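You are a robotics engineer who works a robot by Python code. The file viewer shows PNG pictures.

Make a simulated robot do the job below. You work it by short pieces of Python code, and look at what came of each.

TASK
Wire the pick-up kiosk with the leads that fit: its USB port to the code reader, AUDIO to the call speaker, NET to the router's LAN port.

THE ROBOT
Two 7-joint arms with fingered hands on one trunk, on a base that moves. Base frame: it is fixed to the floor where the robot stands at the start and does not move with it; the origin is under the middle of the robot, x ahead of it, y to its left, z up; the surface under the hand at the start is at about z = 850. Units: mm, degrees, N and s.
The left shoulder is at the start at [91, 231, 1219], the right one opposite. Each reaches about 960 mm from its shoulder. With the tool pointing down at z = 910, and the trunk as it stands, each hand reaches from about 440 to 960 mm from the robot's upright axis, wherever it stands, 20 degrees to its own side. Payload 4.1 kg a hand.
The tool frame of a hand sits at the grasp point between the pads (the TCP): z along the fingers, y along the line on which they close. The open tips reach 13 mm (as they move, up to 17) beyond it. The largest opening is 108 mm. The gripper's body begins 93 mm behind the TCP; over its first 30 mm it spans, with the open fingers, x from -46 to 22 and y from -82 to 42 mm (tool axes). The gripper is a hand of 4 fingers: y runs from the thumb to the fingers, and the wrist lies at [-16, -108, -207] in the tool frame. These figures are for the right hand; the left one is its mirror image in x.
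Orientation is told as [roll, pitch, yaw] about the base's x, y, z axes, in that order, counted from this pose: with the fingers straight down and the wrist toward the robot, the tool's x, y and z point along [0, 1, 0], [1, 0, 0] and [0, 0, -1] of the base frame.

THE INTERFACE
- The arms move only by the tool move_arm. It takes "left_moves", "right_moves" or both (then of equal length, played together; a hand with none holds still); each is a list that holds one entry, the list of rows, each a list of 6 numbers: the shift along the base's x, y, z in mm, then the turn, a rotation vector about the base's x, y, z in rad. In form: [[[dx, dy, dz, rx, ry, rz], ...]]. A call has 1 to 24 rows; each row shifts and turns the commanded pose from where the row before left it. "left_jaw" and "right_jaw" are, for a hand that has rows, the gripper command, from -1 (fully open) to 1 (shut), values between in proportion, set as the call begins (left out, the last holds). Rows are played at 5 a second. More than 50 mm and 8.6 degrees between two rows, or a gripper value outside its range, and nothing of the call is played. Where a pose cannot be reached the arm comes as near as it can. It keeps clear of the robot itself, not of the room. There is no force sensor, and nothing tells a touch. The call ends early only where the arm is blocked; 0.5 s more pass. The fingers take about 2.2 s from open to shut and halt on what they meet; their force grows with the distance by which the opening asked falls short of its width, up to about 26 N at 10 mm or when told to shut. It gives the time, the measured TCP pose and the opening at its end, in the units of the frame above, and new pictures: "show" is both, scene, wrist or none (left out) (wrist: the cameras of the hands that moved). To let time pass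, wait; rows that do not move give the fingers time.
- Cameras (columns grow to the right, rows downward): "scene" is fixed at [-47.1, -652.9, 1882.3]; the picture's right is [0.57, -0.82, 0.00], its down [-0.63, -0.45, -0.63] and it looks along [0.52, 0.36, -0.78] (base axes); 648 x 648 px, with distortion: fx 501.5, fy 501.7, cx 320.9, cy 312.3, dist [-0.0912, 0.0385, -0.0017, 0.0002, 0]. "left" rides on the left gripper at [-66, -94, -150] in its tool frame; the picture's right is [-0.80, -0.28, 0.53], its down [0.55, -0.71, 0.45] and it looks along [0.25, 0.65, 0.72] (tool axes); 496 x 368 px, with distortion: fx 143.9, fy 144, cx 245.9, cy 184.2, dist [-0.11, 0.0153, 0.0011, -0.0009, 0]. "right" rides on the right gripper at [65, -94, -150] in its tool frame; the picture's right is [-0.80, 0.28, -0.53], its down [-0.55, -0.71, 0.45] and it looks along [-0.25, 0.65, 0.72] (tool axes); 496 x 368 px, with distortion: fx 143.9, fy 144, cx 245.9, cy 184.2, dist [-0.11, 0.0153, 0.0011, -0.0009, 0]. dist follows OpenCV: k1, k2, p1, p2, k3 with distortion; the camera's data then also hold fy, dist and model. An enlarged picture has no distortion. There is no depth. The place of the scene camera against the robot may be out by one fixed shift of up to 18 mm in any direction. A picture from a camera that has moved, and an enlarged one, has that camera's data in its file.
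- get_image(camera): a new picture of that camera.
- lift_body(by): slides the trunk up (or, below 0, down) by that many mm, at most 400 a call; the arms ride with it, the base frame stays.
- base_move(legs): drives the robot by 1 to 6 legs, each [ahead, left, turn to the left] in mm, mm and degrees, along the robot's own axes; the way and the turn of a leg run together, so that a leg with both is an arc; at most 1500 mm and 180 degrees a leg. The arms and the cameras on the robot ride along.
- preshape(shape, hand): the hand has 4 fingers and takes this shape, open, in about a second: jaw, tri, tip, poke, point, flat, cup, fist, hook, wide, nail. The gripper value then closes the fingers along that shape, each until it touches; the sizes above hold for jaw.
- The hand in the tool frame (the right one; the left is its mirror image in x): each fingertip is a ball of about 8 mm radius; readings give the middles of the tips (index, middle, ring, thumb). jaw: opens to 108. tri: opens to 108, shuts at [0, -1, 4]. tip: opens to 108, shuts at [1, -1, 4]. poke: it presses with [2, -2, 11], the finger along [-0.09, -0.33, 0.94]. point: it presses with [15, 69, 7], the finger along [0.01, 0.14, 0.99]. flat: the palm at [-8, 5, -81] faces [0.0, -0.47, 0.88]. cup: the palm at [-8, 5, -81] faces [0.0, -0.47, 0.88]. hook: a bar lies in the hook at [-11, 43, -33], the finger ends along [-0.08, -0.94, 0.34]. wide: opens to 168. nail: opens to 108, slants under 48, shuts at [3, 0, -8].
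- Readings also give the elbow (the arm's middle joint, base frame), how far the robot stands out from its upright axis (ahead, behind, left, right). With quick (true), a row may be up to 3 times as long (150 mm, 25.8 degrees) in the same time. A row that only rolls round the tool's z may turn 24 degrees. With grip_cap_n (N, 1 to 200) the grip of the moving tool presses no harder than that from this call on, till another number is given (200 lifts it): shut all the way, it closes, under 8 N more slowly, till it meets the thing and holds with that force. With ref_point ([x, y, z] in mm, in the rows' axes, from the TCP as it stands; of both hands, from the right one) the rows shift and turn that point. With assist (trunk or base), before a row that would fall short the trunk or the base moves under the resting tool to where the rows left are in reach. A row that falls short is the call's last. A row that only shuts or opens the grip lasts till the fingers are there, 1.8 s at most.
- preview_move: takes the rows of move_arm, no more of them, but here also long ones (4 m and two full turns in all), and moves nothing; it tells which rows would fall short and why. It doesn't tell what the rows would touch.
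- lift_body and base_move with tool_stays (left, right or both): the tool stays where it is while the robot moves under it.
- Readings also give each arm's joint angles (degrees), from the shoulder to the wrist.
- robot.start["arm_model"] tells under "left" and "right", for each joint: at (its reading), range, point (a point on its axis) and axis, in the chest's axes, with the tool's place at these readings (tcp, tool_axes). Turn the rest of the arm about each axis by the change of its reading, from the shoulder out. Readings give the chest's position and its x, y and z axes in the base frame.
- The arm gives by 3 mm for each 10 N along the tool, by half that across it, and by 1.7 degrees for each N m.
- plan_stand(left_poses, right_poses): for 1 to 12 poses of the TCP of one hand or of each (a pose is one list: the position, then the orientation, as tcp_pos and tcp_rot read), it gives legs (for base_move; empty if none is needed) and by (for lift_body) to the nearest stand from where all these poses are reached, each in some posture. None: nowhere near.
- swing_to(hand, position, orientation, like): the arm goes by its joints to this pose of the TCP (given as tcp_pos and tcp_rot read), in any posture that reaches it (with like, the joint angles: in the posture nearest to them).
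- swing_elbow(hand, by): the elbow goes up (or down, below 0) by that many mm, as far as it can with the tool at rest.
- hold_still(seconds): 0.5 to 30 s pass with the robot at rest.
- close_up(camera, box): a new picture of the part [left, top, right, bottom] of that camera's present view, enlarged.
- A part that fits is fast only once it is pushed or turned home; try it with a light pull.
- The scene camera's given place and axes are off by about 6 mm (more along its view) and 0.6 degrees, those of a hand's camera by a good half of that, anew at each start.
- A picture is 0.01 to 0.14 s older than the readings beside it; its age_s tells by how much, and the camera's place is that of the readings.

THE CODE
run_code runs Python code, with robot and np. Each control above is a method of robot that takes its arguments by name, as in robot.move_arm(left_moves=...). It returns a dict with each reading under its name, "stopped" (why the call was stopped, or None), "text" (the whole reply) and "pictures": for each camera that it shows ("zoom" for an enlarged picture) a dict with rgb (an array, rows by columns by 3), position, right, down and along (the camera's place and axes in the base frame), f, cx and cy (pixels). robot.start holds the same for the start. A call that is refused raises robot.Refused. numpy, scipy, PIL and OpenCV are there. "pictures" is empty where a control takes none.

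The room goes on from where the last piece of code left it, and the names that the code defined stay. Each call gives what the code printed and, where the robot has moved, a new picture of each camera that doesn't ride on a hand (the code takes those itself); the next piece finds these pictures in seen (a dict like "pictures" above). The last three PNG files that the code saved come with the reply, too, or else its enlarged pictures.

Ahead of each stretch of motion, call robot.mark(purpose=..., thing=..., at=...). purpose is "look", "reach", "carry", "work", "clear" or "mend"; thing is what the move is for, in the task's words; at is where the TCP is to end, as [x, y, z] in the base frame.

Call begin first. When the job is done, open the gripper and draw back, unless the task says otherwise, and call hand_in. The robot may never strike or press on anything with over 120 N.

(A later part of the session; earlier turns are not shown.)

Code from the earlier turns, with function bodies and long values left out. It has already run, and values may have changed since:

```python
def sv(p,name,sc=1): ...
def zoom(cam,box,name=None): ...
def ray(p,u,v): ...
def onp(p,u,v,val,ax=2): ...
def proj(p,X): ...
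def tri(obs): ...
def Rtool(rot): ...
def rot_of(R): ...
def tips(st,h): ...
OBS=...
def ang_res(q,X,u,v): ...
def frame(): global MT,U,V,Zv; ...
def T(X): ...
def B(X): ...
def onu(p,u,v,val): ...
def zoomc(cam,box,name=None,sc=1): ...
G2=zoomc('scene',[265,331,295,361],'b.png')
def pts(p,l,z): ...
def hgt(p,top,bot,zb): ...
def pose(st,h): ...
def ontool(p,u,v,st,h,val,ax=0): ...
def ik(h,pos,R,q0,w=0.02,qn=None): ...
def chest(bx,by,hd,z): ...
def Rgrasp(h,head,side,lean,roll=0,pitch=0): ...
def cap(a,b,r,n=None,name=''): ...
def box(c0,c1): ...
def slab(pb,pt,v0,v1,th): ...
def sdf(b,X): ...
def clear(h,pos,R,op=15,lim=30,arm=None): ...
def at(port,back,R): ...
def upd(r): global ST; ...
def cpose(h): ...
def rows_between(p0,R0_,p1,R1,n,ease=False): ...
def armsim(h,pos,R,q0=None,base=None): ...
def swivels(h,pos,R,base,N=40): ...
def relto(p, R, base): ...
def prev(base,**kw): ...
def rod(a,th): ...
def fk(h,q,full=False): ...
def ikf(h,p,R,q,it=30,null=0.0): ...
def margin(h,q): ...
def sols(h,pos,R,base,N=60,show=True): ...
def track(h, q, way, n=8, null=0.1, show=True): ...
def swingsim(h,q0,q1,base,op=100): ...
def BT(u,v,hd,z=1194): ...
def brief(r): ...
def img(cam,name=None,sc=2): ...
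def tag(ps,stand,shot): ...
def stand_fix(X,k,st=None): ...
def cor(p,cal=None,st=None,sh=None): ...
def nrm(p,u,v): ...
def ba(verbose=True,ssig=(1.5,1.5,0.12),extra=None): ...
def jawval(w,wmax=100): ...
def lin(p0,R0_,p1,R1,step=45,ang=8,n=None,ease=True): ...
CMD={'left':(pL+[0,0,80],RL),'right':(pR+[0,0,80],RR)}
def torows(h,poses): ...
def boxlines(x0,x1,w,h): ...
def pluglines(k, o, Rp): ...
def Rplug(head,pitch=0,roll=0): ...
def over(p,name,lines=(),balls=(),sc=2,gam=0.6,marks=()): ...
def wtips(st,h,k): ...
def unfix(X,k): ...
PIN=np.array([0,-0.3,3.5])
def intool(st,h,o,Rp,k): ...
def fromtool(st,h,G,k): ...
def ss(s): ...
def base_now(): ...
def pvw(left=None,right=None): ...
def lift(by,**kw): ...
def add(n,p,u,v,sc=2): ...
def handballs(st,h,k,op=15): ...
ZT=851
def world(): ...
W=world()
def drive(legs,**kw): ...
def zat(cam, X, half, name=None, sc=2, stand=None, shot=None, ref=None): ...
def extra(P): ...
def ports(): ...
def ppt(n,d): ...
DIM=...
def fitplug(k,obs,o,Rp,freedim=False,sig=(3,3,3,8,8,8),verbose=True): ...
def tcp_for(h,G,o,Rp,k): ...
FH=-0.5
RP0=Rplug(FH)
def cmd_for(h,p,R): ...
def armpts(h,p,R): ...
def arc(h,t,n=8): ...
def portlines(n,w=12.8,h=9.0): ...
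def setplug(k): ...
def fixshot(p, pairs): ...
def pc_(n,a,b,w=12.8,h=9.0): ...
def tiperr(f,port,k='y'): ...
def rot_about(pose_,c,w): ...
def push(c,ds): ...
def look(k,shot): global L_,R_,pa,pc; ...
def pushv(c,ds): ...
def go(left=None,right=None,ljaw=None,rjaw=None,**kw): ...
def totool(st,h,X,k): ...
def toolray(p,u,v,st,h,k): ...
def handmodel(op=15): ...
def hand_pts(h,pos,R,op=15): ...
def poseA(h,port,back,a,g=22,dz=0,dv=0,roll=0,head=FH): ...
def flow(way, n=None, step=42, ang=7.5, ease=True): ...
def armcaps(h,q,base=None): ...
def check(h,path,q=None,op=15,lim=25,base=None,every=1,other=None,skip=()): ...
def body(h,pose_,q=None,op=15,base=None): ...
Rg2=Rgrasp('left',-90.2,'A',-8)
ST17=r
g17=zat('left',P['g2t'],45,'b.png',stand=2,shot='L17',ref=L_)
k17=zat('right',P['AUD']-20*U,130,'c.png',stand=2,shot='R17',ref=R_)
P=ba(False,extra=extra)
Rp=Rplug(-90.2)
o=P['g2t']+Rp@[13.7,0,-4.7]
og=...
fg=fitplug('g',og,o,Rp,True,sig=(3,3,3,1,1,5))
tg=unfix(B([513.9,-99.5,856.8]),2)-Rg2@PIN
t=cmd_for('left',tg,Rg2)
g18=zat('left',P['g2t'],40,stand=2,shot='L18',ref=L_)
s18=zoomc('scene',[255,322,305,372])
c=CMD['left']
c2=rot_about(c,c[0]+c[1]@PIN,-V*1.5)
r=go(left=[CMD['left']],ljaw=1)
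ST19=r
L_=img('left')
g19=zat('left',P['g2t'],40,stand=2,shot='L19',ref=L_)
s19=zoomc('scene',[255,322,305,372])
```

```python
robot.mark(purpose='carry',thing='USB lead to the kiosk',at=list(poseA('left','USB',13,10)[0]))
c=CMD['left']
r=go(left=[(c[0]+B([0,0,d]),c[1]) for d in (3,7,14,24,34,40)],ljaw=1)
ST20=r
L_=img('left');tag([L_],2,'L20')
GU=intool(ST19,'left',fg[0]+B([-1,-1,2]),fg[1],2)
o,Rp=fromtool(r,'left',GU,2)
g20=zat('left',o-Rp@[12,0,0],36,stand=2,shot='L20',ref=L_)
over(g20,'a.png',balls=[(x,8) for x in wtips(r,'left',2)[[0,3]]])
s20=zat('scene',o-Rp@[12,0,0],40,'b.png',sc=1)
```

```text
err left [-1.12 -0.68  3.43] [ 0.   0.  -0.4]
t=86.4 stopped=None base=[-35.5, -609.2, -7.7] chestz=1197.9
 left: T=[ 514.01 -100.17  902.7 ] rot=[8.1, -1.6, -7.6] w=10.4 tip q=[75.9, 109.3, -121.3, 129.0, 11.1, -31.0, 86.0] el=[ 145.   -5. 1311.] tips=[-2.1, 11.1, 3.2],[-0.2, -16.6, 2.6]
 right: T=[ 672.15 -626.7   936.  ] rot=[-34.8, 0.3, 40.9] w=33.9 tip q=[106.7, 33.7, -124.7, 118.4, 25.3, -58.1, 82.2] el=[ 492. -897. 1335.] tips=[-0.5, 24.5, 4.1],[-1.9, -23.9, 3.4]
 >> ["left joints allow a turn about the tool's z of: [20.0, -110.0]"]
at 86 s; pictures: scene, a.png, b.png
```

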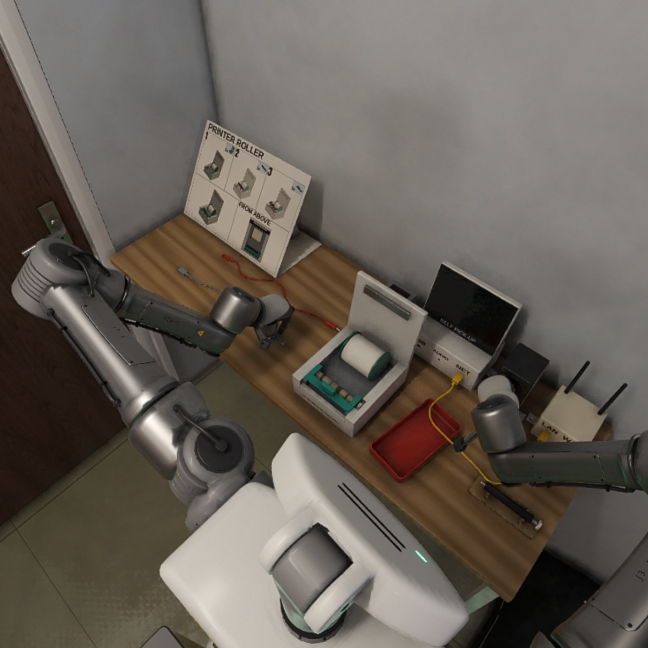

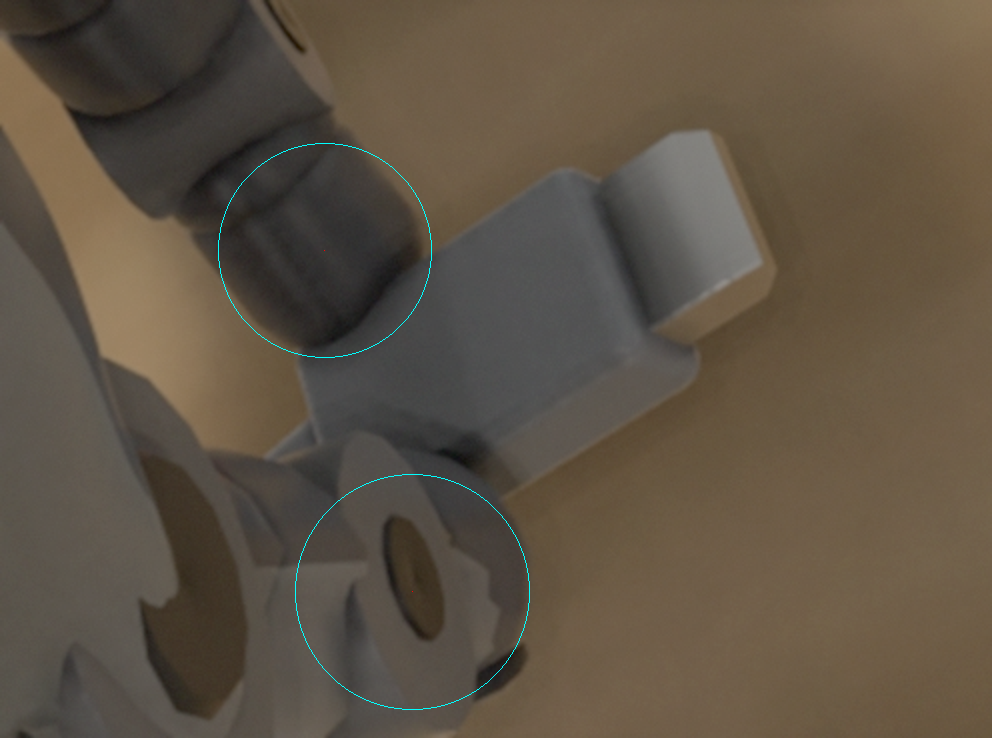

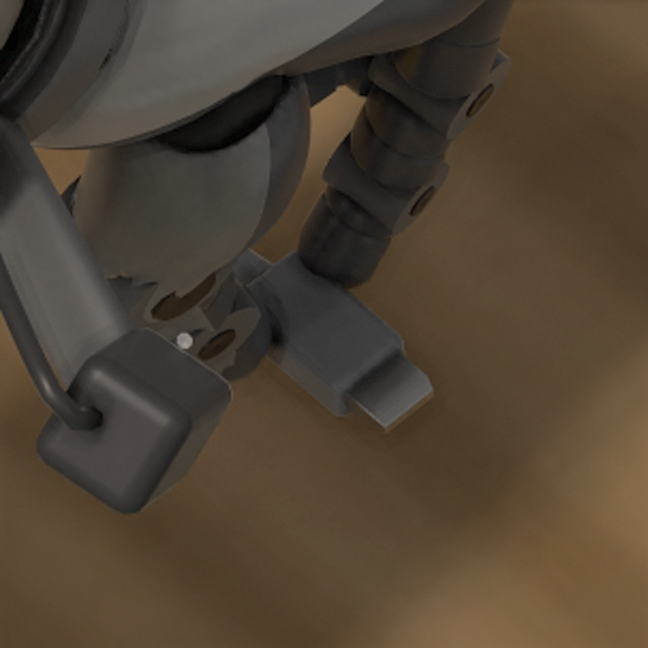

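```python
og=[(g20,'f+t',563,172),(g20,'f-t',634,352),(g20,'f-b',696,372),(g20,'r+t',298,358),(g20,'c+t',676,132),(g20,'c-t',742,272),(g20,'c-b',768,296),
 (s20,'f+t',401,338),(s20,'f-t',338,387),(s20,'f-b',343,413),(s20,'r+t',298,252),(s20,'r-t',245,290),(s20,'c+t',428,378),(s20,'c-t',378,418)]
f20=fitplug('g',og,o,Rp,sig=(3,3,3,8,8,8))
tp=wtips(ST20,'left',2)[[0,3]];print('tips in plug frame',(tp-f20[0])@f20[1])
over(g20,'a.png',pluglines('g',*f20[:2]),[(x,8) for x in tp]);over(s20,'b.png',pluglines('g',*f20[:2]),[(x,8) for x in tp],sc=1.3)
print(intool(ST20,'left',*f20[:2],2))
```

```text
plug at [ 511.06 -124.55  896.19] roll,pitch(up),head [  2.21   1.7  -94.27] delta [ 2.96 -2.9   2.86  1.91 -1.72 -3.97] dims [27.41 15.29  8.93  8.21 11.78  4.48 10.  ] 
 res [0.5 0.1 0.6 0.1 0.7 0.5 0.9 1.  0.8 0.5 1.4 1.9 1.1 0.8]
tips in plug frame [[-22.48  14.01   3.49]
 [-22.46 -13.74   4.65]]
(array([-23.93,  -4.31,   3.05]), array([[-0.98, -0.06,  0.17],
       [-0.06,  1.  , -0.01],
       [-0.17, -0.02, -0.98]]))
at 86 s; pictures: a.png, b.png
```

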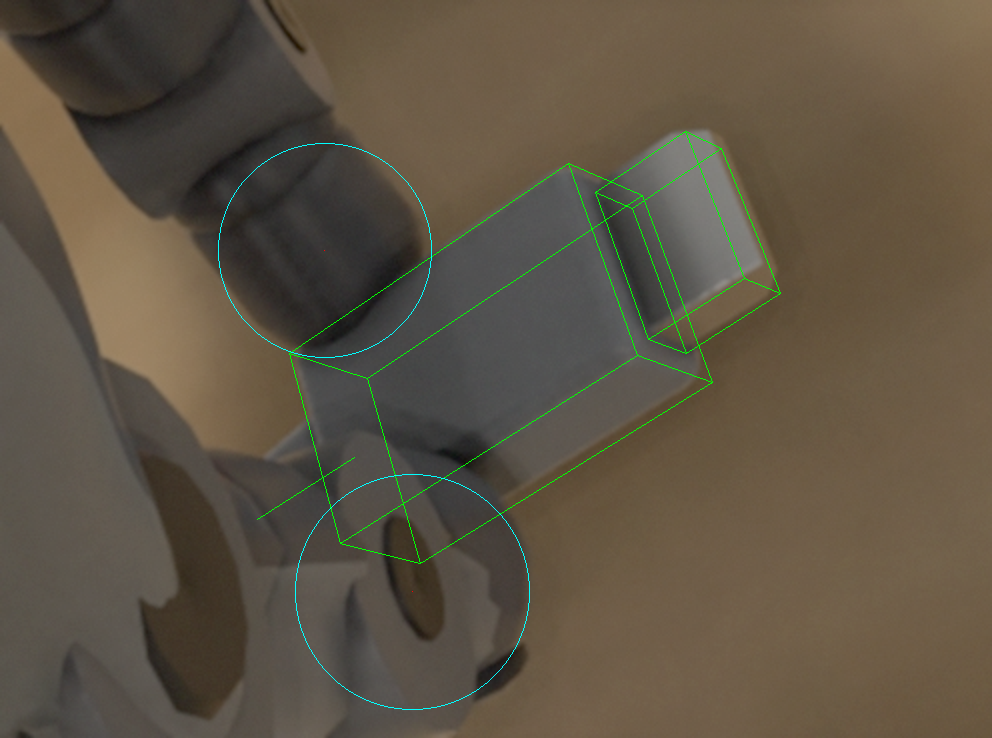

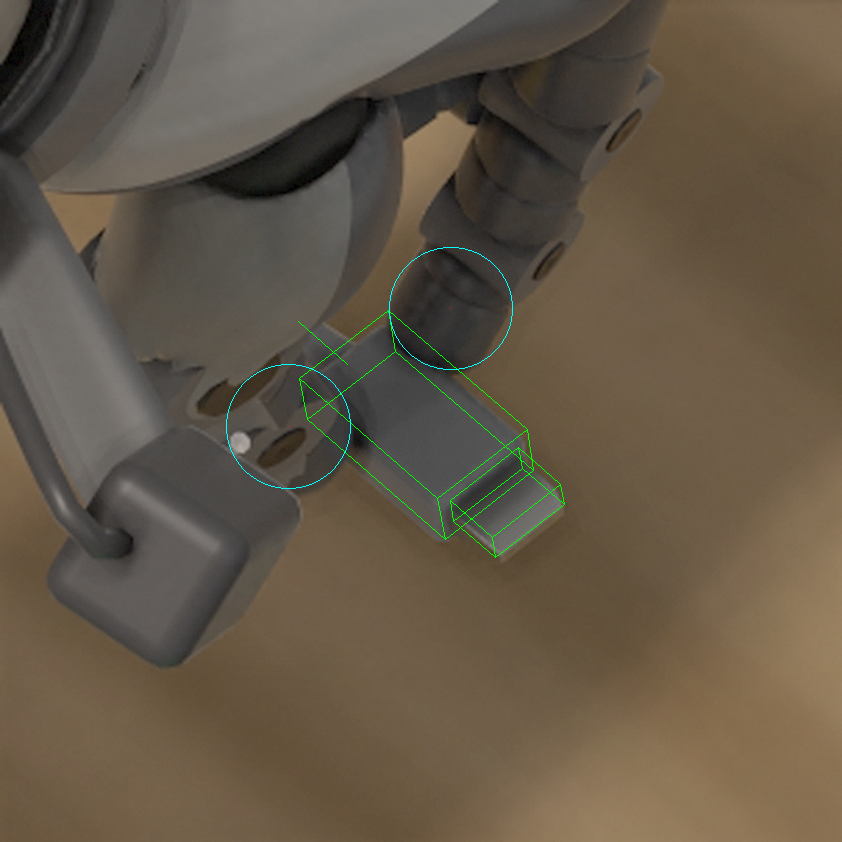

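```python
import time;time.sleep(3)
r_=robot.get_image(camera='left');L_=r_['pictures']['left'];L_['cam']='left';tag([L_],2,'L20')
g20b=zat('left',o-Rp@[12,0,0],36,stand=2,shot='L20',ref=L_)
over(g20b,'a.png',pluglines('g',*f20[:2]),[(x,8) for x in tp])
GU=intool(ST20,'left',*f20[:2],2)
def plugballs(k,o,Rp):
    d=DIM[k];C=[[x,y,z] for x in (-d[0]+3,-d[0]/2,-3) for y in (-d[1]/2+3,d[1]/2-3) for z in (-d[2]/2+3,d[2]/2-3)];rr=[3]*12
    C+=[[d[3]+1,y,0] for y in (-d[4]/2+1,d[4]/2-1)];rr+=[1,1];C+=[[-d[0]-8,0,0]];rr+=[3]
    return T(o+np.array(C)@Rp.T),np.array(rr)
def clr(h,G,k,o,Rp,skip=(),arm=False,op=15):
    R=Rp@G[1].T;t=o-R@G[0];N,X,rr=hand_pts(h,t,R,op);Xp,rp=plugballs(k,o,Rp);N=N+['plug']*len(rp);X=np.vstack([X,Xp]);rr=np.concatenate([rr,rp]);out={}
    for kk in ('prn','lid','kiosk','screen','reader','netplug','spk','tray','roll'):
        if kk in skip: continue
        d=sdf(W[kk],X)-rr
        for part in set(N):
            m=min(dd for dd,n in zip(d,N) if n==part)
            if m<14: out[kk+':'+part]=round(m,1)
    return out
for back,dz,dv,pit,yaw in [(12,0,0,0,0),(12,0,0,-1,0),(12,0,0,1,0),(0,0,0,3,0),(0,0,0,5,0),(12,20,0,-2,0),(12,46,0,-4,0),(12,46,-15,-3,0),(12,20,-15,-1,0),(12,46,-25,-3,0),(3,60,-10,0,0),(-10,100,0,3,0)]:
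    print((back,dz,dv,pit,yaw),clr('left',GU,'g',P['USB']+RP0@[-back,dv,dz],Rplug(FH+yaw,pit)))
```

```text
(12, 0, 0, 0, 0) {'lid:ring': np.float64(10.2), 'lid:hyp': np.float64(3.8), 'lid:palm': np.float64(9.2), 'kiosk:plug': np.float64(1.3), 'screen:cam': np.float64(3.7)}
(12, 0, 0, -1, 0) {'lid:ring': np.float64(11.9), 'lid:hyp': np.float64(6.0), 'lid:palm': np.float64(10.9), 'kiosk:plug': np.float64(1.3), 'kiosk:thP': np.float64(13.4), 'screen:cam': np.float64(0.8)}
(12, 0, 0, 1, 0) {'lid:ring': np.float64(8.6), 'lid:hyp': np.float64(1.7), 'lid:palm': np.float64(7.4), 'kiosk:plug': np.float64(1.3), 'screen:cam': np.float64(6.8)}
(0, 0, 0, 3, 0) {'lid:hyp': np.float64(9.3), 'kiosk:idx': np.float64(11.9), 'kiosk:thB': np.float64(11.9), 'kiosk:idxK': np.float64(5.7), 'kiosk:th': np.float64(10.0), 'kiosk:idxP': np.float64(7.0), 'kiosk:plug': np.float64(-10.6), 'kiosk:thP': np.float64(4.8), 'screen:cam': np.float64(1.1)}
(0, 0, 0, 5, 0) {'lid:hyp': np.float64(5.1), 'lid:palm': np.float64(10.6), 'kiosk:idx': np.float64(12.5), 'kiosk:thB': np.float64(12.7), 'kiosk:idxK': np.float64(7.2), 'kiosk:th': np.float64(10.7), 'kiosk:idxP': np.float64(8.5), 'kiosk:plug': np.float64(-10.6), 'kiosk:thP': np.float64(6.3), 'screen:cam': np.float64(7.2)}
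(12, 20, 0, -2, 0) {'lid:ring': np.float64(9.5), 'lid:hyp': np.float64(4.9), 'lid:palm': np.float64(9.4), 'kiosk:plug': np.float64(1.4), 'screen:cam': np.float64(2.5)}
(12, 46, 0, -4, 0) {'lid:ring': np.float64(6.8), 'lid:hyp': np.float64(4.9), 'lid:palm': np.float64(8.7), 'kiosk:plug': np.float64(1.6), 'screen:cam': np.float64(2.9)}
(12, 46, -15, -3, 0) {'lid:ring': np.float64(5.9), 'lid:hyp': np.float64(9.3), 'lid:palm': np.float64(6.8), 'kiosk:plug': np.float64(1.8), 'screen:cam': np.float64(6.1)}
(12, 20, -15, -1, 0) {'lid:ring': np.float64(8.5), 'lid:hyp': np.float64(9.2), 'lid:palm': np.float64(7.5), 'kiosk:plug': np.float64(1.5), 'screen:cam': np.float64(5.6)}
(12, 46, -25, -3, 0) {'lid:ring': np.float64(5.8), 'lid:palm': np.float64(6.7), 'kiosk:plug': np.float64(1.9), 'screen:cam': np.float64(6.2)}
(3, 60, -10, 0, 0) {'lid:ring': np.float64(9.1), 'lid:hyp': np.float64(6.4), 'lid:palm': np.float64(8.0), 'kiosk:plug': np.float64(12.4), 'screen:cam': np.float64(13.7)}
(-10, 100, 0, 3, 0) {'lid:ring': np.float64(10.8), 'lid:palm': np.float64(11.1)}
at 86 s; pictures: a.png
```

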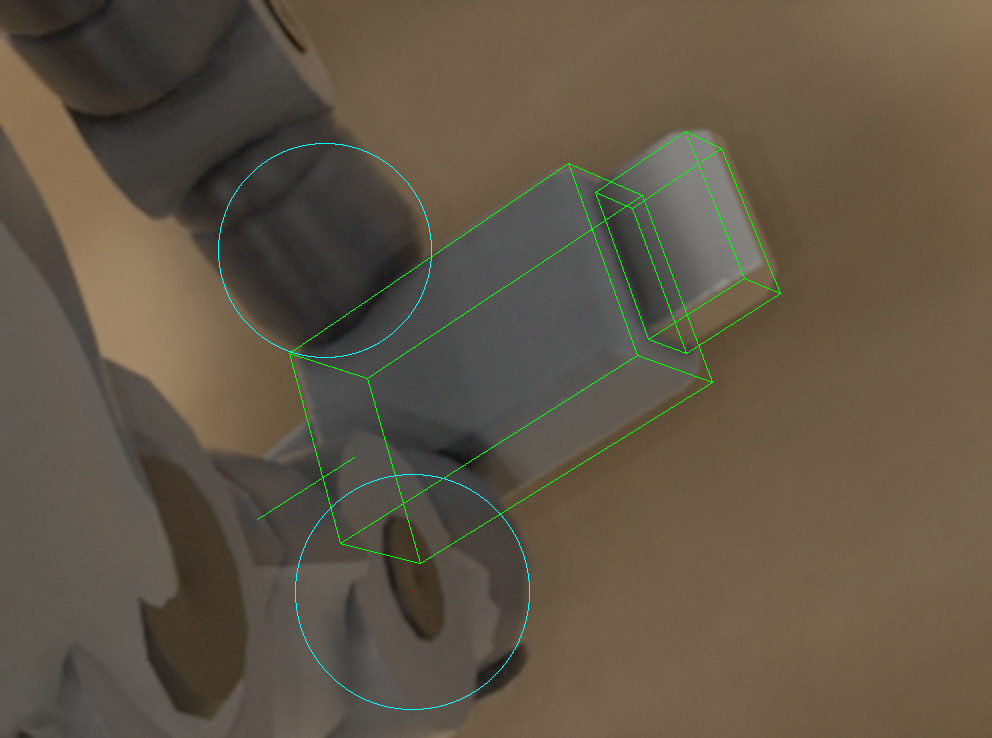

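```python
def pp(h,G,X,head,pit=0,roll=0,k=2): return tcp_for(h,G,B(X),Rplug(head,pit,roll),k)
off=cpose('left')[0]-CMD['left'][0];print(T(off))
def oc(t): return (t[0]-off*0.7,t[1])
way=[CMD['left'],oc(pp('left',GU,[590,-135,950],-68,2,2)),oc(pp('left',GU,[700,-165,990],-28,3,1)),oc(pp('left',GU,[733,-255,995],-6,3)),oc(pp('left',GU,[734,-388,990],-3.5,3))]
PL=flow(way,n=22)
Rb_=body('right',cpose('right'),op=34)
check('left',PL,every=2,lim=30,other=Rb_)
pvw(PL)
```

```text
[-1.12 -0.68  3.43]
0 [ 524. -100.  908.] q [  69.  107. -111.  129.   16.  -35.   86.] e 0.0 []
2 [ 546. -103.  927.] q [  66.  105. -101.  130.   26.  -45.   86.] e 0.0 []
4 [ 571. -108.  947.] q [ 67. 101. -95. 130.  35. -57.  89.] e 0.0 []
6 [ 599. -114.  962.] q [ 68.  95. -90. 127.  43. -69.  95.] e 0.0 []
8 [ 632. -122.  977.] q [ 72.  88. -87. 121.  50. -79. 101.] e 0.0 []
10 [ 662. -134.  988.] q [ 78.  81. -90. 114.  58. -87. 109.] e 0.0 ['lid:cam=29']
12 [ 683. -155.  994.] q [  89.   74. -100.  107.   68.  -91.  120.] e 0.0 ['lid:flange=15']
14 [ 701. -205.  998.] q [  98.   64. -109.  100.   81.  -92.  132.] e 0.0 ['lid:hyp=12']
16 [ 711. -262.  998.] q [ 103.   55. -114.   94.   92.  -92.  140.] e 0.0 ['lid:ring=14']
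18 [ 714. -314.  997.] q [ 106.   48. -116.   93.   97.  -92.  144.] e 0.0 ['lid:ring=16']
20 [ 712. -361.  995.] q [ 108.   42. -117.   91.  102.  -91.  147.] e 0.0 ['lid:palm=14']
21 [ 711. -382.  993.] q [ 109.   39. -118.   90.  105.  -90.  148.] e 0.0 ['lid:palm=12']
left_moves max step 30.4 6.1
every row is in reach
at 86 s; pictures: scene
```

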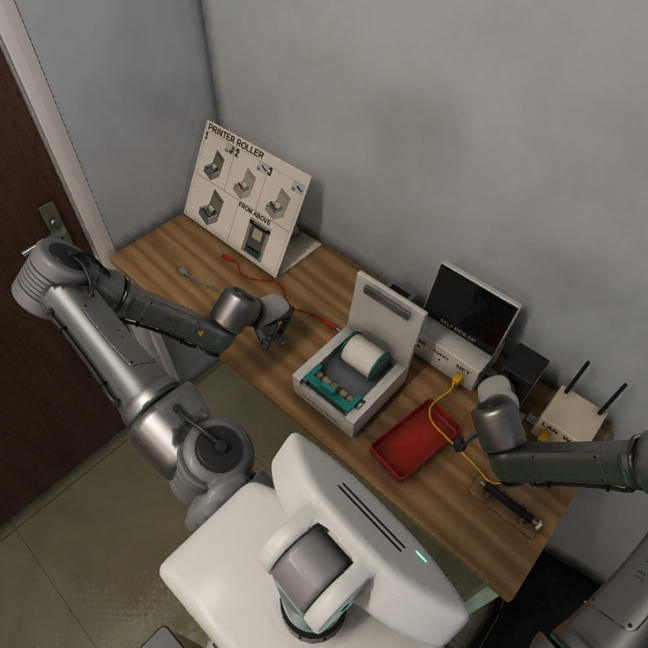

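```python
way=[CMD['left'],oc(pp('left',GU,[592,-130,955],-68,2,2)),oc(pp('left',GU,[708,-155,1000],-28,3,1)),oc(pp('left',GU,[745,-250,1005],-6,3)),oc(pp('left',GU,[741,-388,995],-3.5,3))]
PL=flow(way,n=24)
r=go(left=PL)
ST21=r
look(2,'21')
o,Rp=fromtool(r,'left',GU,2)
g21=zat('left',o-Rp@[12,0,0],36,stand=2,shot='L21',ref=L_);over(g21,'a.png',pluglines('g',o,Rp))
over(R_,'b.png',gam=0.8)
h21=zat('right',o-Rp@[12,0,0],40,stand=2,shot='R21',ref=R_);over(h21,'c.png',pluglines('g',o,Rp))
```

```text
err left [ 0.06 -1.61  2.93] [ 0.02  0.25 -0.09]
t=92.4 stopped=None base=[-35.5, -609.2, -7.7] chestz=1196.4
 left: T=[ 717.6  -383.28 1001.4 ] rot=[7.2, 0.7, 83.0] w=0.0 tip q=[100.7, 43.7, -102.8, 90.8, 96.0, -101.8, 149.9] el=[ 488. -259. 1318.] tips=[-2.6, 2.8, 4.1],[-1.5, -7.2, 3.0]
 right: T=[ 672.3  -627.08  935.7 ] rot=[-34.8, 0.3, 40.9] w=33.9 tip q=[106.9, 33.6, -124.6, 118.6, 25.5, -58.4, 82.3] el=[ 492. -899. 1337.] tips=[-0.5, 24.5, 4.1],[-1.9, -23.9, 3.4]
 >> ["left joints allow a turn about the tool's z of: [240.0, -60.0]"]
at 93 s; pictures: scene, a.png, b.png, c.png
```

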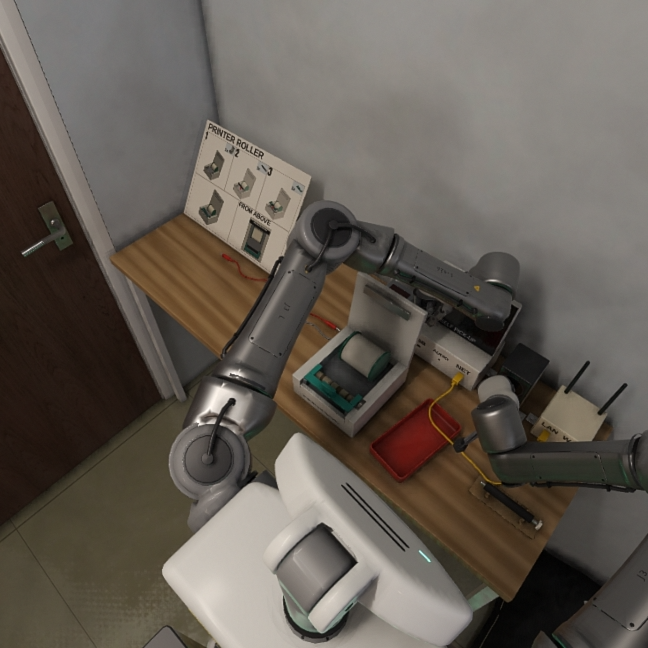

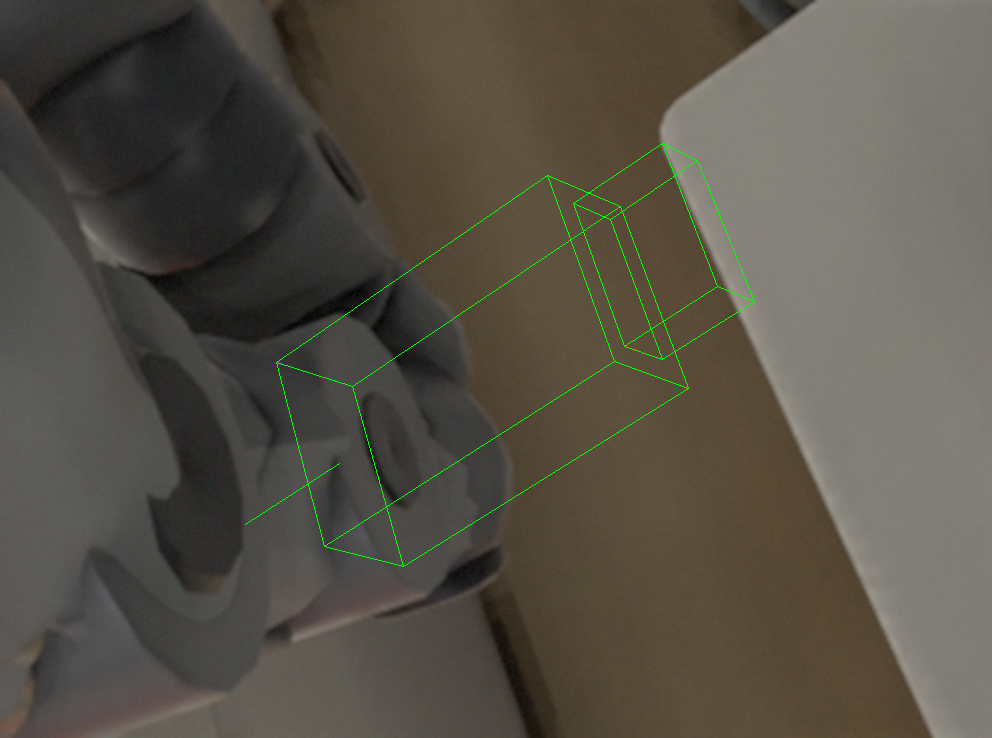

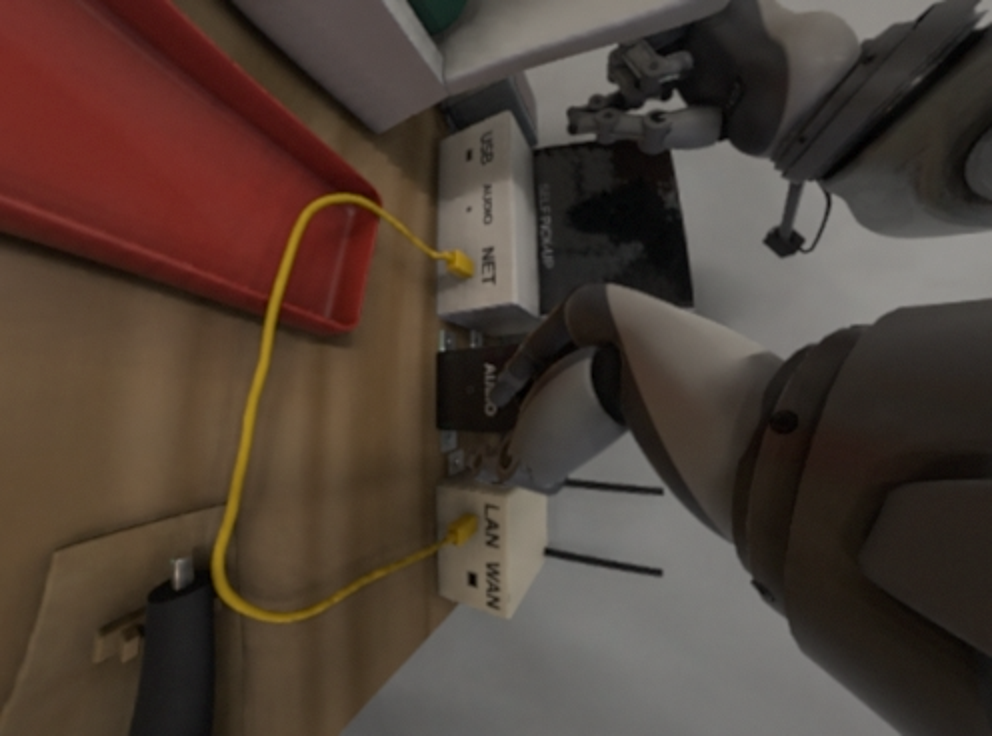

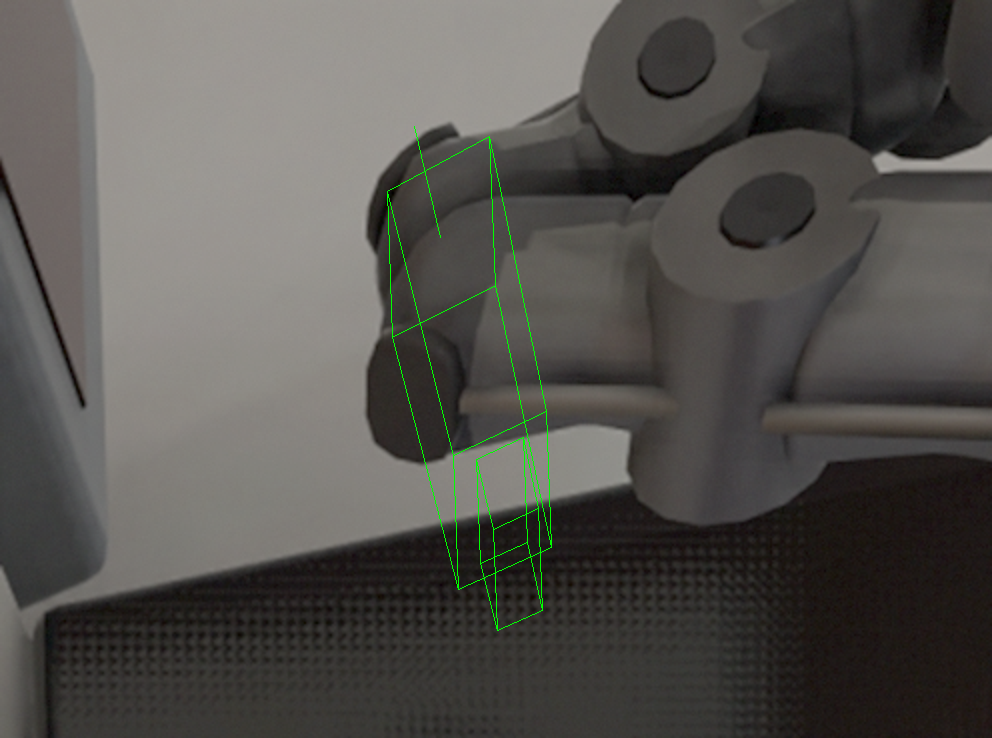

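```python
over(L_,'a.png',gam=0.8)
S21=zoomc('scene',[210,240,380,410],'b.png')
L21z=zoomc('left',[120,10,330,170]);tag([L21z],2,'L21');over(L21z,'c.png',gam=0.8)
```

```text
at 93 s; pictures: a.png, b.png, c.png
```

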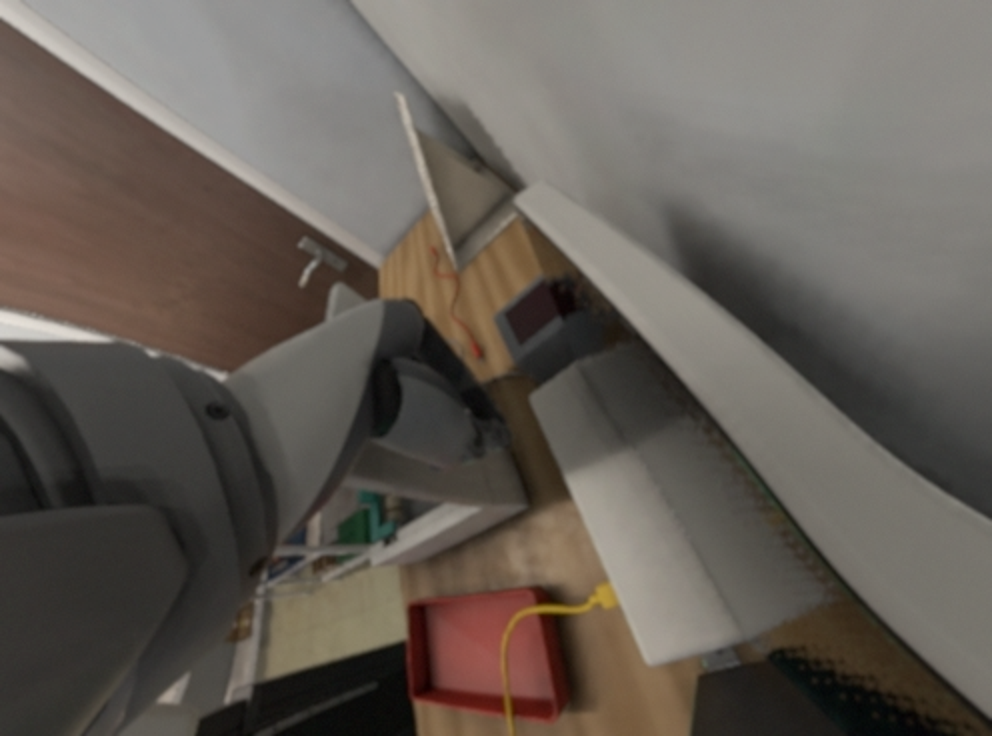

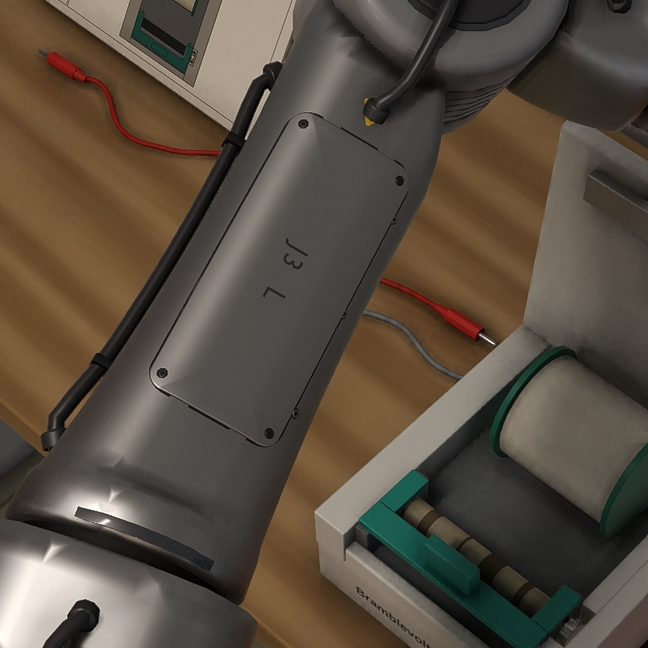

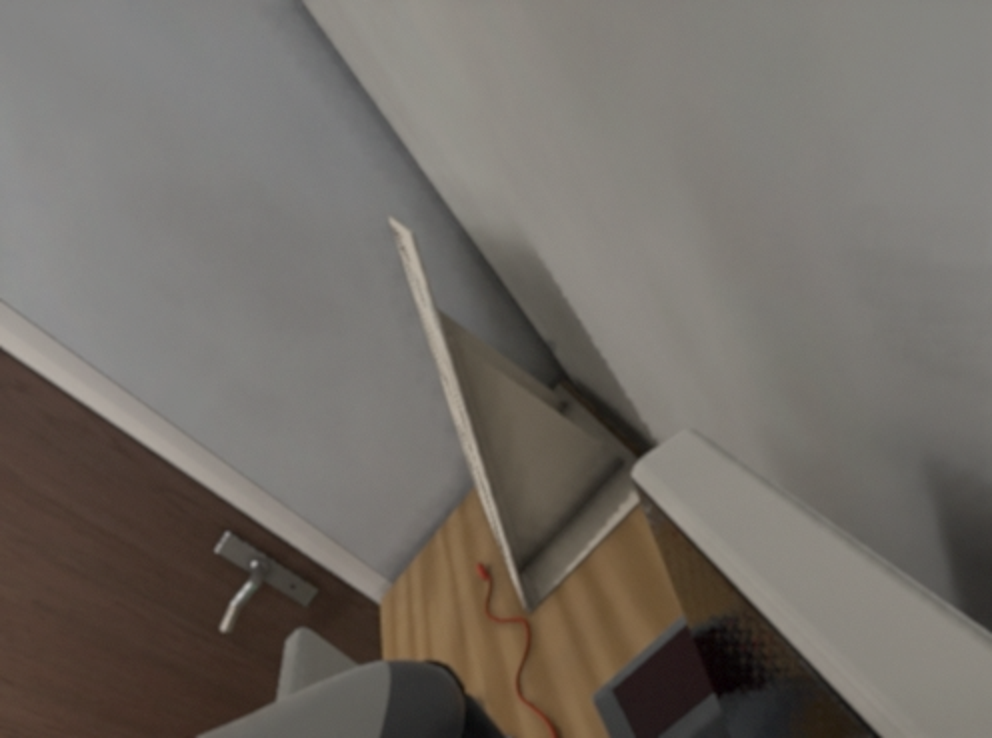

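```python
robot.mark(purpose='mend',thing='dropped plug of the USB lead',at=list(B([600,-140,960])))
way=[CMD['left'],oc(pp('left',GU,[745,-250,1005],-6,3)),oc(pp('left',GU,[705,-150,1000],-30,3,1)),(B([610,-115,975]),Rgrasp('left',-75,'A',-8))]
PL=flow(way,n=18)
r=go(left=PL,ljaw=jawval(30,108))
ST22=r
L_=img('left');tag([L_],2,'L22');over(L_,'a.png',gam=0.8)
S22=zoomc('scene',[200,240,370,410],'b.png')
```

```text
err left [-1.49 -0.75  0.2 ] [ 0.26  0.34 -0.  ]
t=96.8 stopped=None base=[-35.5, -609.1, -7.7] chestz=1197.7
 left: T=[ 608.51 -115.75  975.2 ] rot=[8.3, 0.3, 7.8] w=30.0 tip q=[92.0, 98.9, -116.7, 125.6, 43.0, -51.3, 80.7] el=[ 221.  -16. 1321.] tips=[0.2, 22.2, 4.3],[0.2, -22.9, 2.7]
 right: T=[ 672.44 -626.66  935.6 ] rot=[-34.8, 0.3, 40.9] w=33.9 tip q=[106.5, 33.6, -124.7, 118.3, 25.1, -58.2, 82.3] el=[ 496. -898. 1336.] tips=[-0.5, 24.5, 4.1],[-1.9, -23.9, 3.4]
 >> ["left joints allow a turn about the tool's z of: [40.0, -110.0]"]
at 97 s; pictures: scene, a.png, b.png
```

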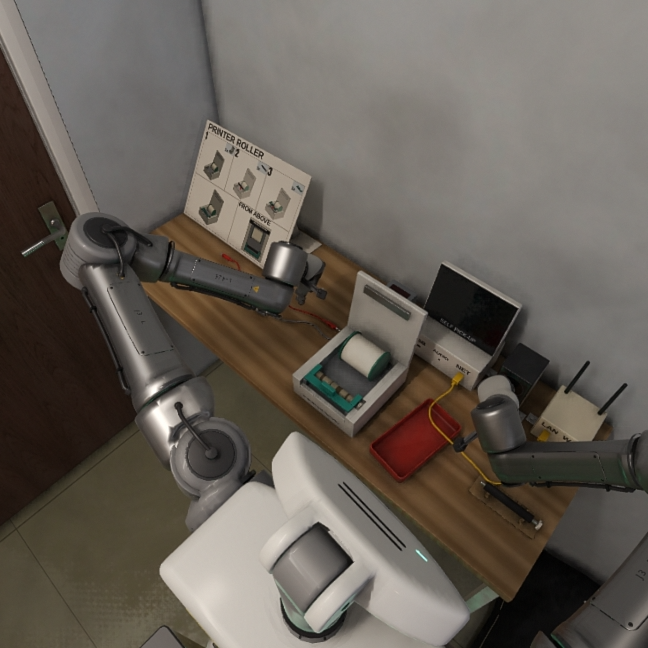

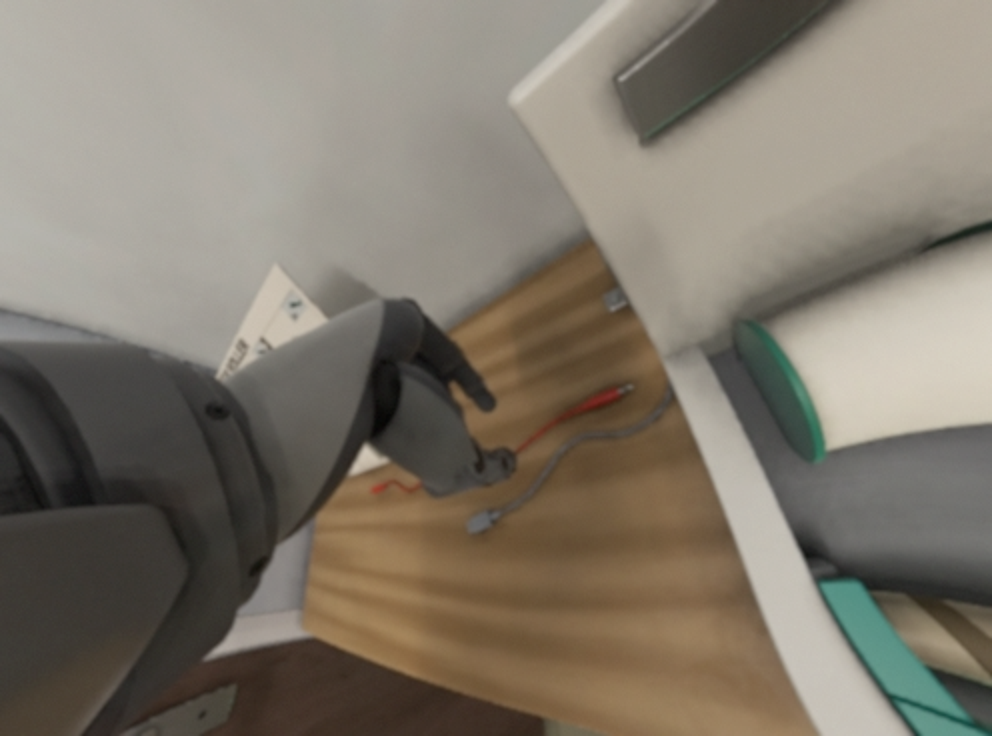

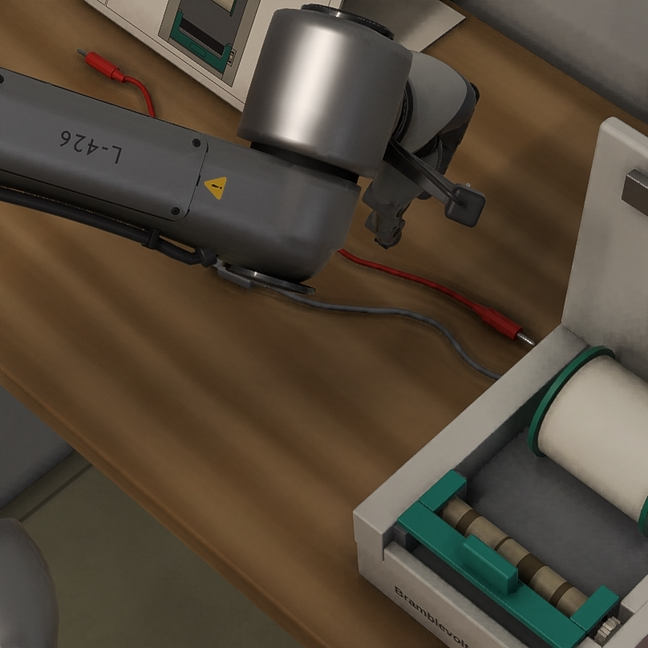

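```python
g22=zoomc('left',[222,243,268,278]);tag([g22],2,'L22');over(g22,'a.png',gam=0.7)
c22=zoomc('left',[225,165,355,275]);tag([c22],2,'L22');over(c22,'b.png',gam=0.7)
R_=img('right');tag([R_],2,'R22');k22=zat('right',B([680,-330,870]),70,'c.png',stand=2,shot='R22',ref=R_)
```

```text
at 97 s; pictures: a.png, b.png, c.png
```

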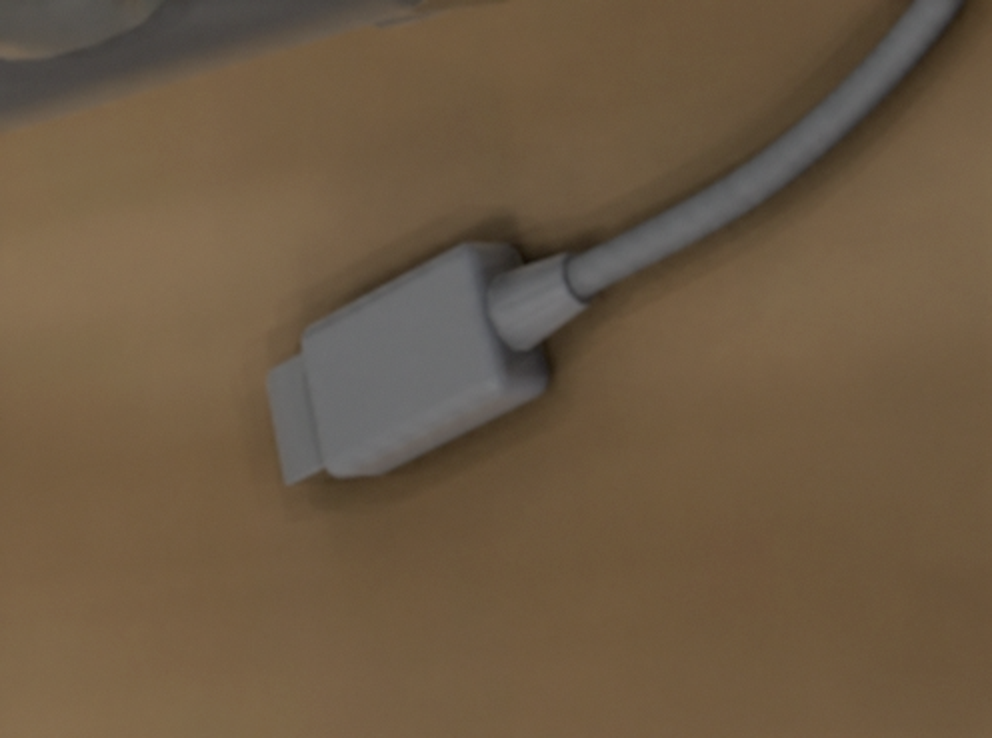

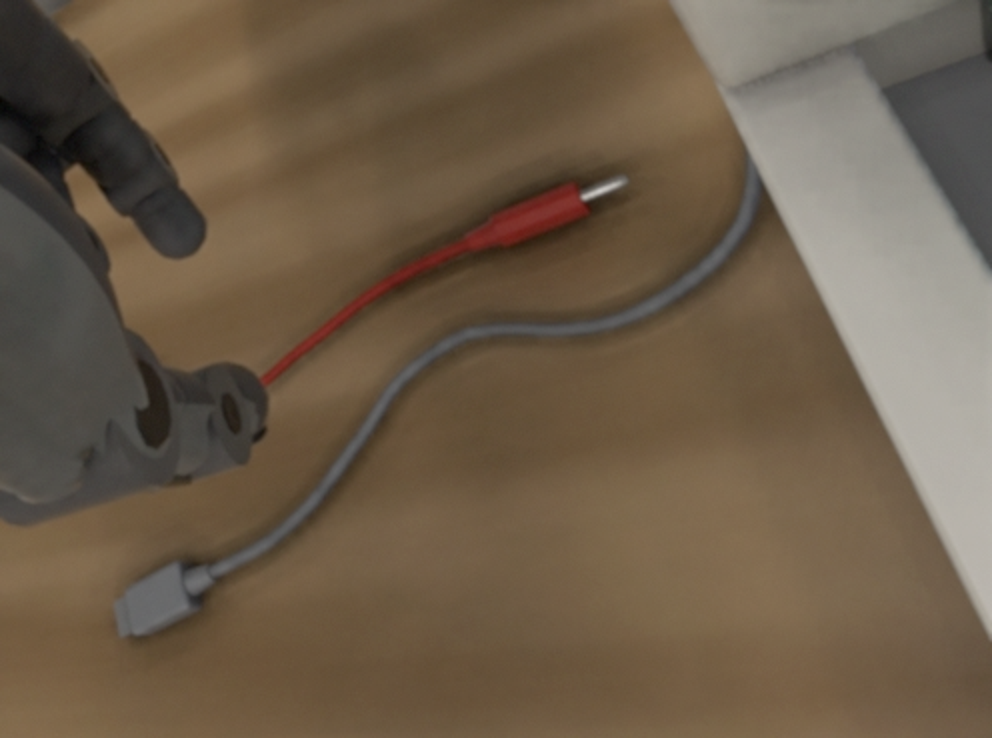

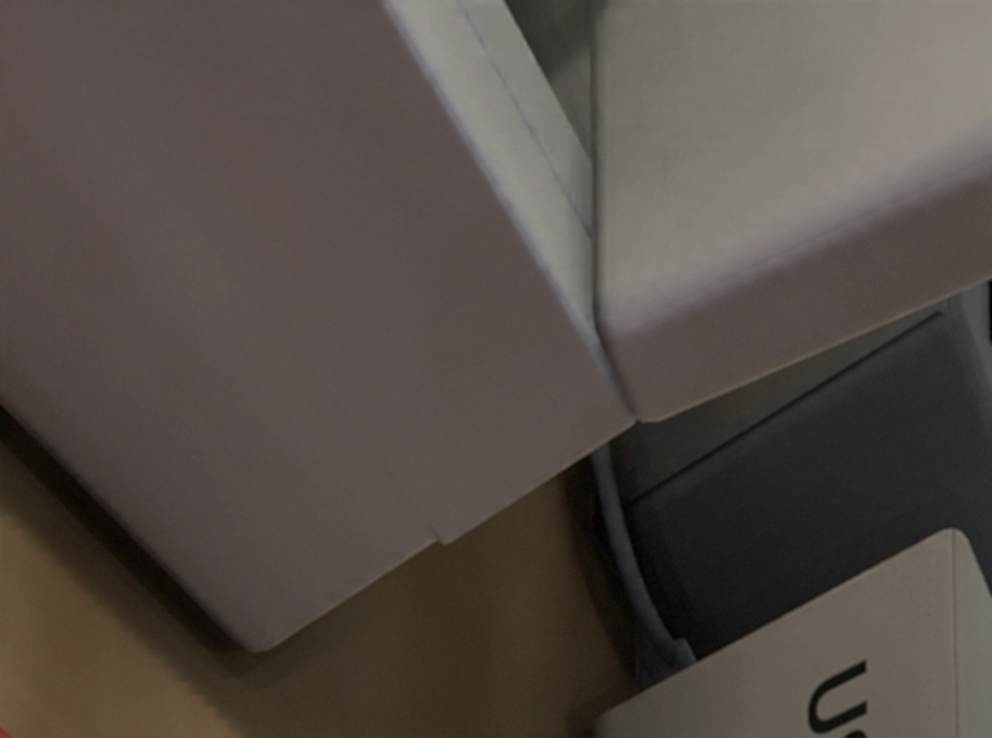

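```python
def ontable(k,obs,guess_head,z=None,sig=(30,30,0.3,0.3,0.3,30)):
    p,n,u,v=obs[0];sc=1 if p['cam']=='scene' else 2;z=z or ZT+DIM[k][2]/2
    Rp=Rplug(guess_head);X=onp(cor(p),u/sc,v/sc,z+ppt(n,DIM[k])[2]);o=X-Rp@ppt(n,DIM[k]);return fitplug(k,obs,o,Rp,sig=sig)
fg1=ontable('g',[(g22,'r-t',470,246),(g22,'r+t',503,388),(g22,'r+b',548,380),(g22,'r-b',515,247),(g22,'f-t',305,335),(g22,'f+t',329,470),(g22,'f+b',378,473),(g22,'c-t',268,373),(g22,'c+t',287,483),(g22,'rel',578,277)],105)
def hd(Rp): return np.degrees(np.arctan2(*T(Rp[:,0])[1::-1]))
print('red',[T(onp(cor(c22),u/2,v/2,ZT+2)).round() for u,v in ((268,382),(310,343),(360,303),(410,271),(468,244))],T(onp(cor(c22),540/2,214/2,ZT+5.5)))
print('grey',[T(onp(cor(c22),u/2,v/2,ZT+2)).round() for u,v in ((215,571),(310,503),(400,380),(480,330),(600,326),(700,275),(755,170))])
Rg1=Rgrasp('left',hd(fg1[1]),'B',25);pin=fg1[0]-fg1[1]@[15,0,0];pin[2]=858
tg=unfix(pin,2)-Rg1@PIN
Rd=Rgrasp('left',103,'B',32);pd_=B([490,290,872])
way=[CMD['left'],(tg+B([0,-10,70]),Rg1),(tg+[0,0,22],Rg1)]
PL=flow(way,n=9)
q=check('left',PL+flow([PL[-1],(pd_,Rd)],n=6),every=2,op=30)
pvw(PL+flow([PL[-1],(pd_,Rd)],n=8))
```

```text
plug at [562.11  16.82 855.4 ] roll,pitch(up),head [  0.02  -0.13 102.53] delta [ 0.3  -1.35 -0.07  0.02  0.13 -2.47] dims [27.41 15.29  8.93  8.21 11.78  4.48 10.  ] 
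 res [0.1 0.4 0.5 0.2 0.2 0.3 0.5 0.4 0.4 0.2]
red [array([628., -52., 853.]), array([637., -72., 853.]), array([645., -94., 853.]), array([ 650., -115.,  853.]), array([ 652., -137.,  853.])] [ 652.1  -162.99  856.5 ]
grey [array([571., -19., 853.]), array([585., -62., 853.]), array([ 616., -103.,  853.]), array([ 624., -133.,  853.]), array([ 615., -168.,  853.]), array([ 621., -197.,  853.]), array([ 644., -221.,  853.])]
0 [602. -97. 974.] q [  85.  100. -109.  125.   43.  -52.   77.] e 0.0 []
2 [582. -54. 965.] q [  75.  103. -102.  124.   40.  -53.   73.] e 0.0 []
4 [567. -19. 945.] q [ 66. 103. -98. 122.  34. -53.  72.] e 0.0 []
6 [564.  -3. 918.] q [ 59. 101. -95. 120.  28. -53.  73.] e 0.0 []
8 [564.   2. 883.] q [ 53.  98. -93. 116.  23. -51.  76.] e 0.0 ['table:idx=21']
10 [542.  90. 880.] q [ 47. 102. -91. 107.  21. -40.  74.] e 0.0 ['table:idx=17']
12 [513. 203. 875.] q [ 39. 103. -90.  91.  18. -24.  74.] e 0.0 ['table:idx=13']
14 [490. 290. 872.] q [ 33.  99. -89.  73.  17. -11.  74.] e 0.0 ['table:idx=10']
left_moves max step 44.2 3.2
every row is in reach
at 97 s; pictures: scene
```

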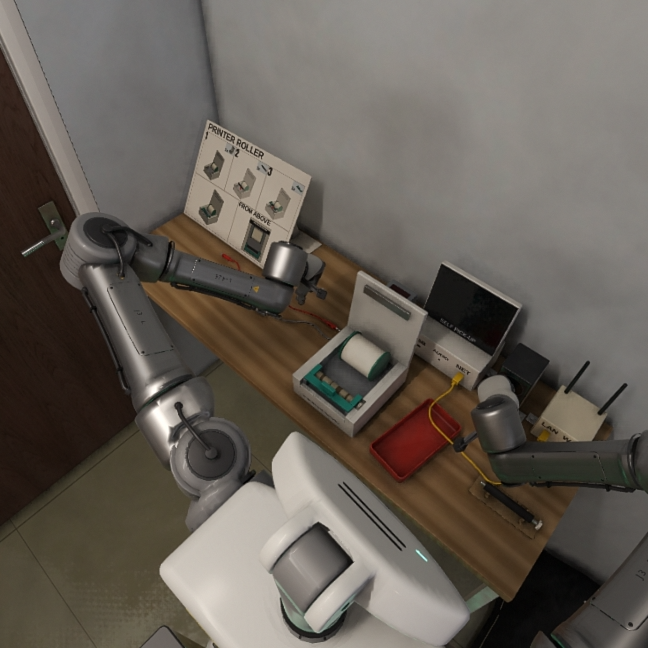

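```python
robot.mark(purpose='mend',thing='free plug of the USB lead',at=list(tg))
r=go(left=PL,ljaw=jawval(27,108))
L_=img('left');tag([L_],2,'L23')
g23=zat('left',fg1[0]-fg1[1]@[14,0,0],40,stand=2,shot='L23',ref=L_);over(g23,'a.png',pluglines('g',*fg1[:2]),[(x,8) for x in wtips(r,'left',2)[[0,3]]])
print((wtips(r,'left',2)[[0,3]]-fg1[0])@fg1[1])
```

```text
err left [-1.5  -0.99 -1.77] [0.28 0.23 0.07]
t=99.5 stopped=None base=[-35.5, -609.1, -7.7] chestz=1197.7
 left: T=[562.91   1.06 881.4 ] rot=[25.3, 0.2, 5.4] w=28.2 tip q=[75.8, 98.1, -120.4, 116.2, 19.9, -48.5, 83.4] el=[ 220.   -7. 1292.] tips=[-1.5, 21.4, 3.8],[0.6, -22.3, 3.1]
 right: T=[ 672.43 -626.56  935.7 ] rot=[-34.8, 0.3, 40.9] w=33.9 tip q=[106.5, 33.6, -124.7, 118.3, 25.1, -58.2, 82.3] el=[ 493. -897. 1335.] tips=[-0.5, 24.5, 4.1],[-1.9, -23.9, 3.4]
 >> ["left joints allow a turn about the tool's z of: [40.0, -110.0]"]
[[-16.92 -20.    21.82]
 [-15.29  23.7   23.49]]
at 100 s; pictures: scene, a.png
```

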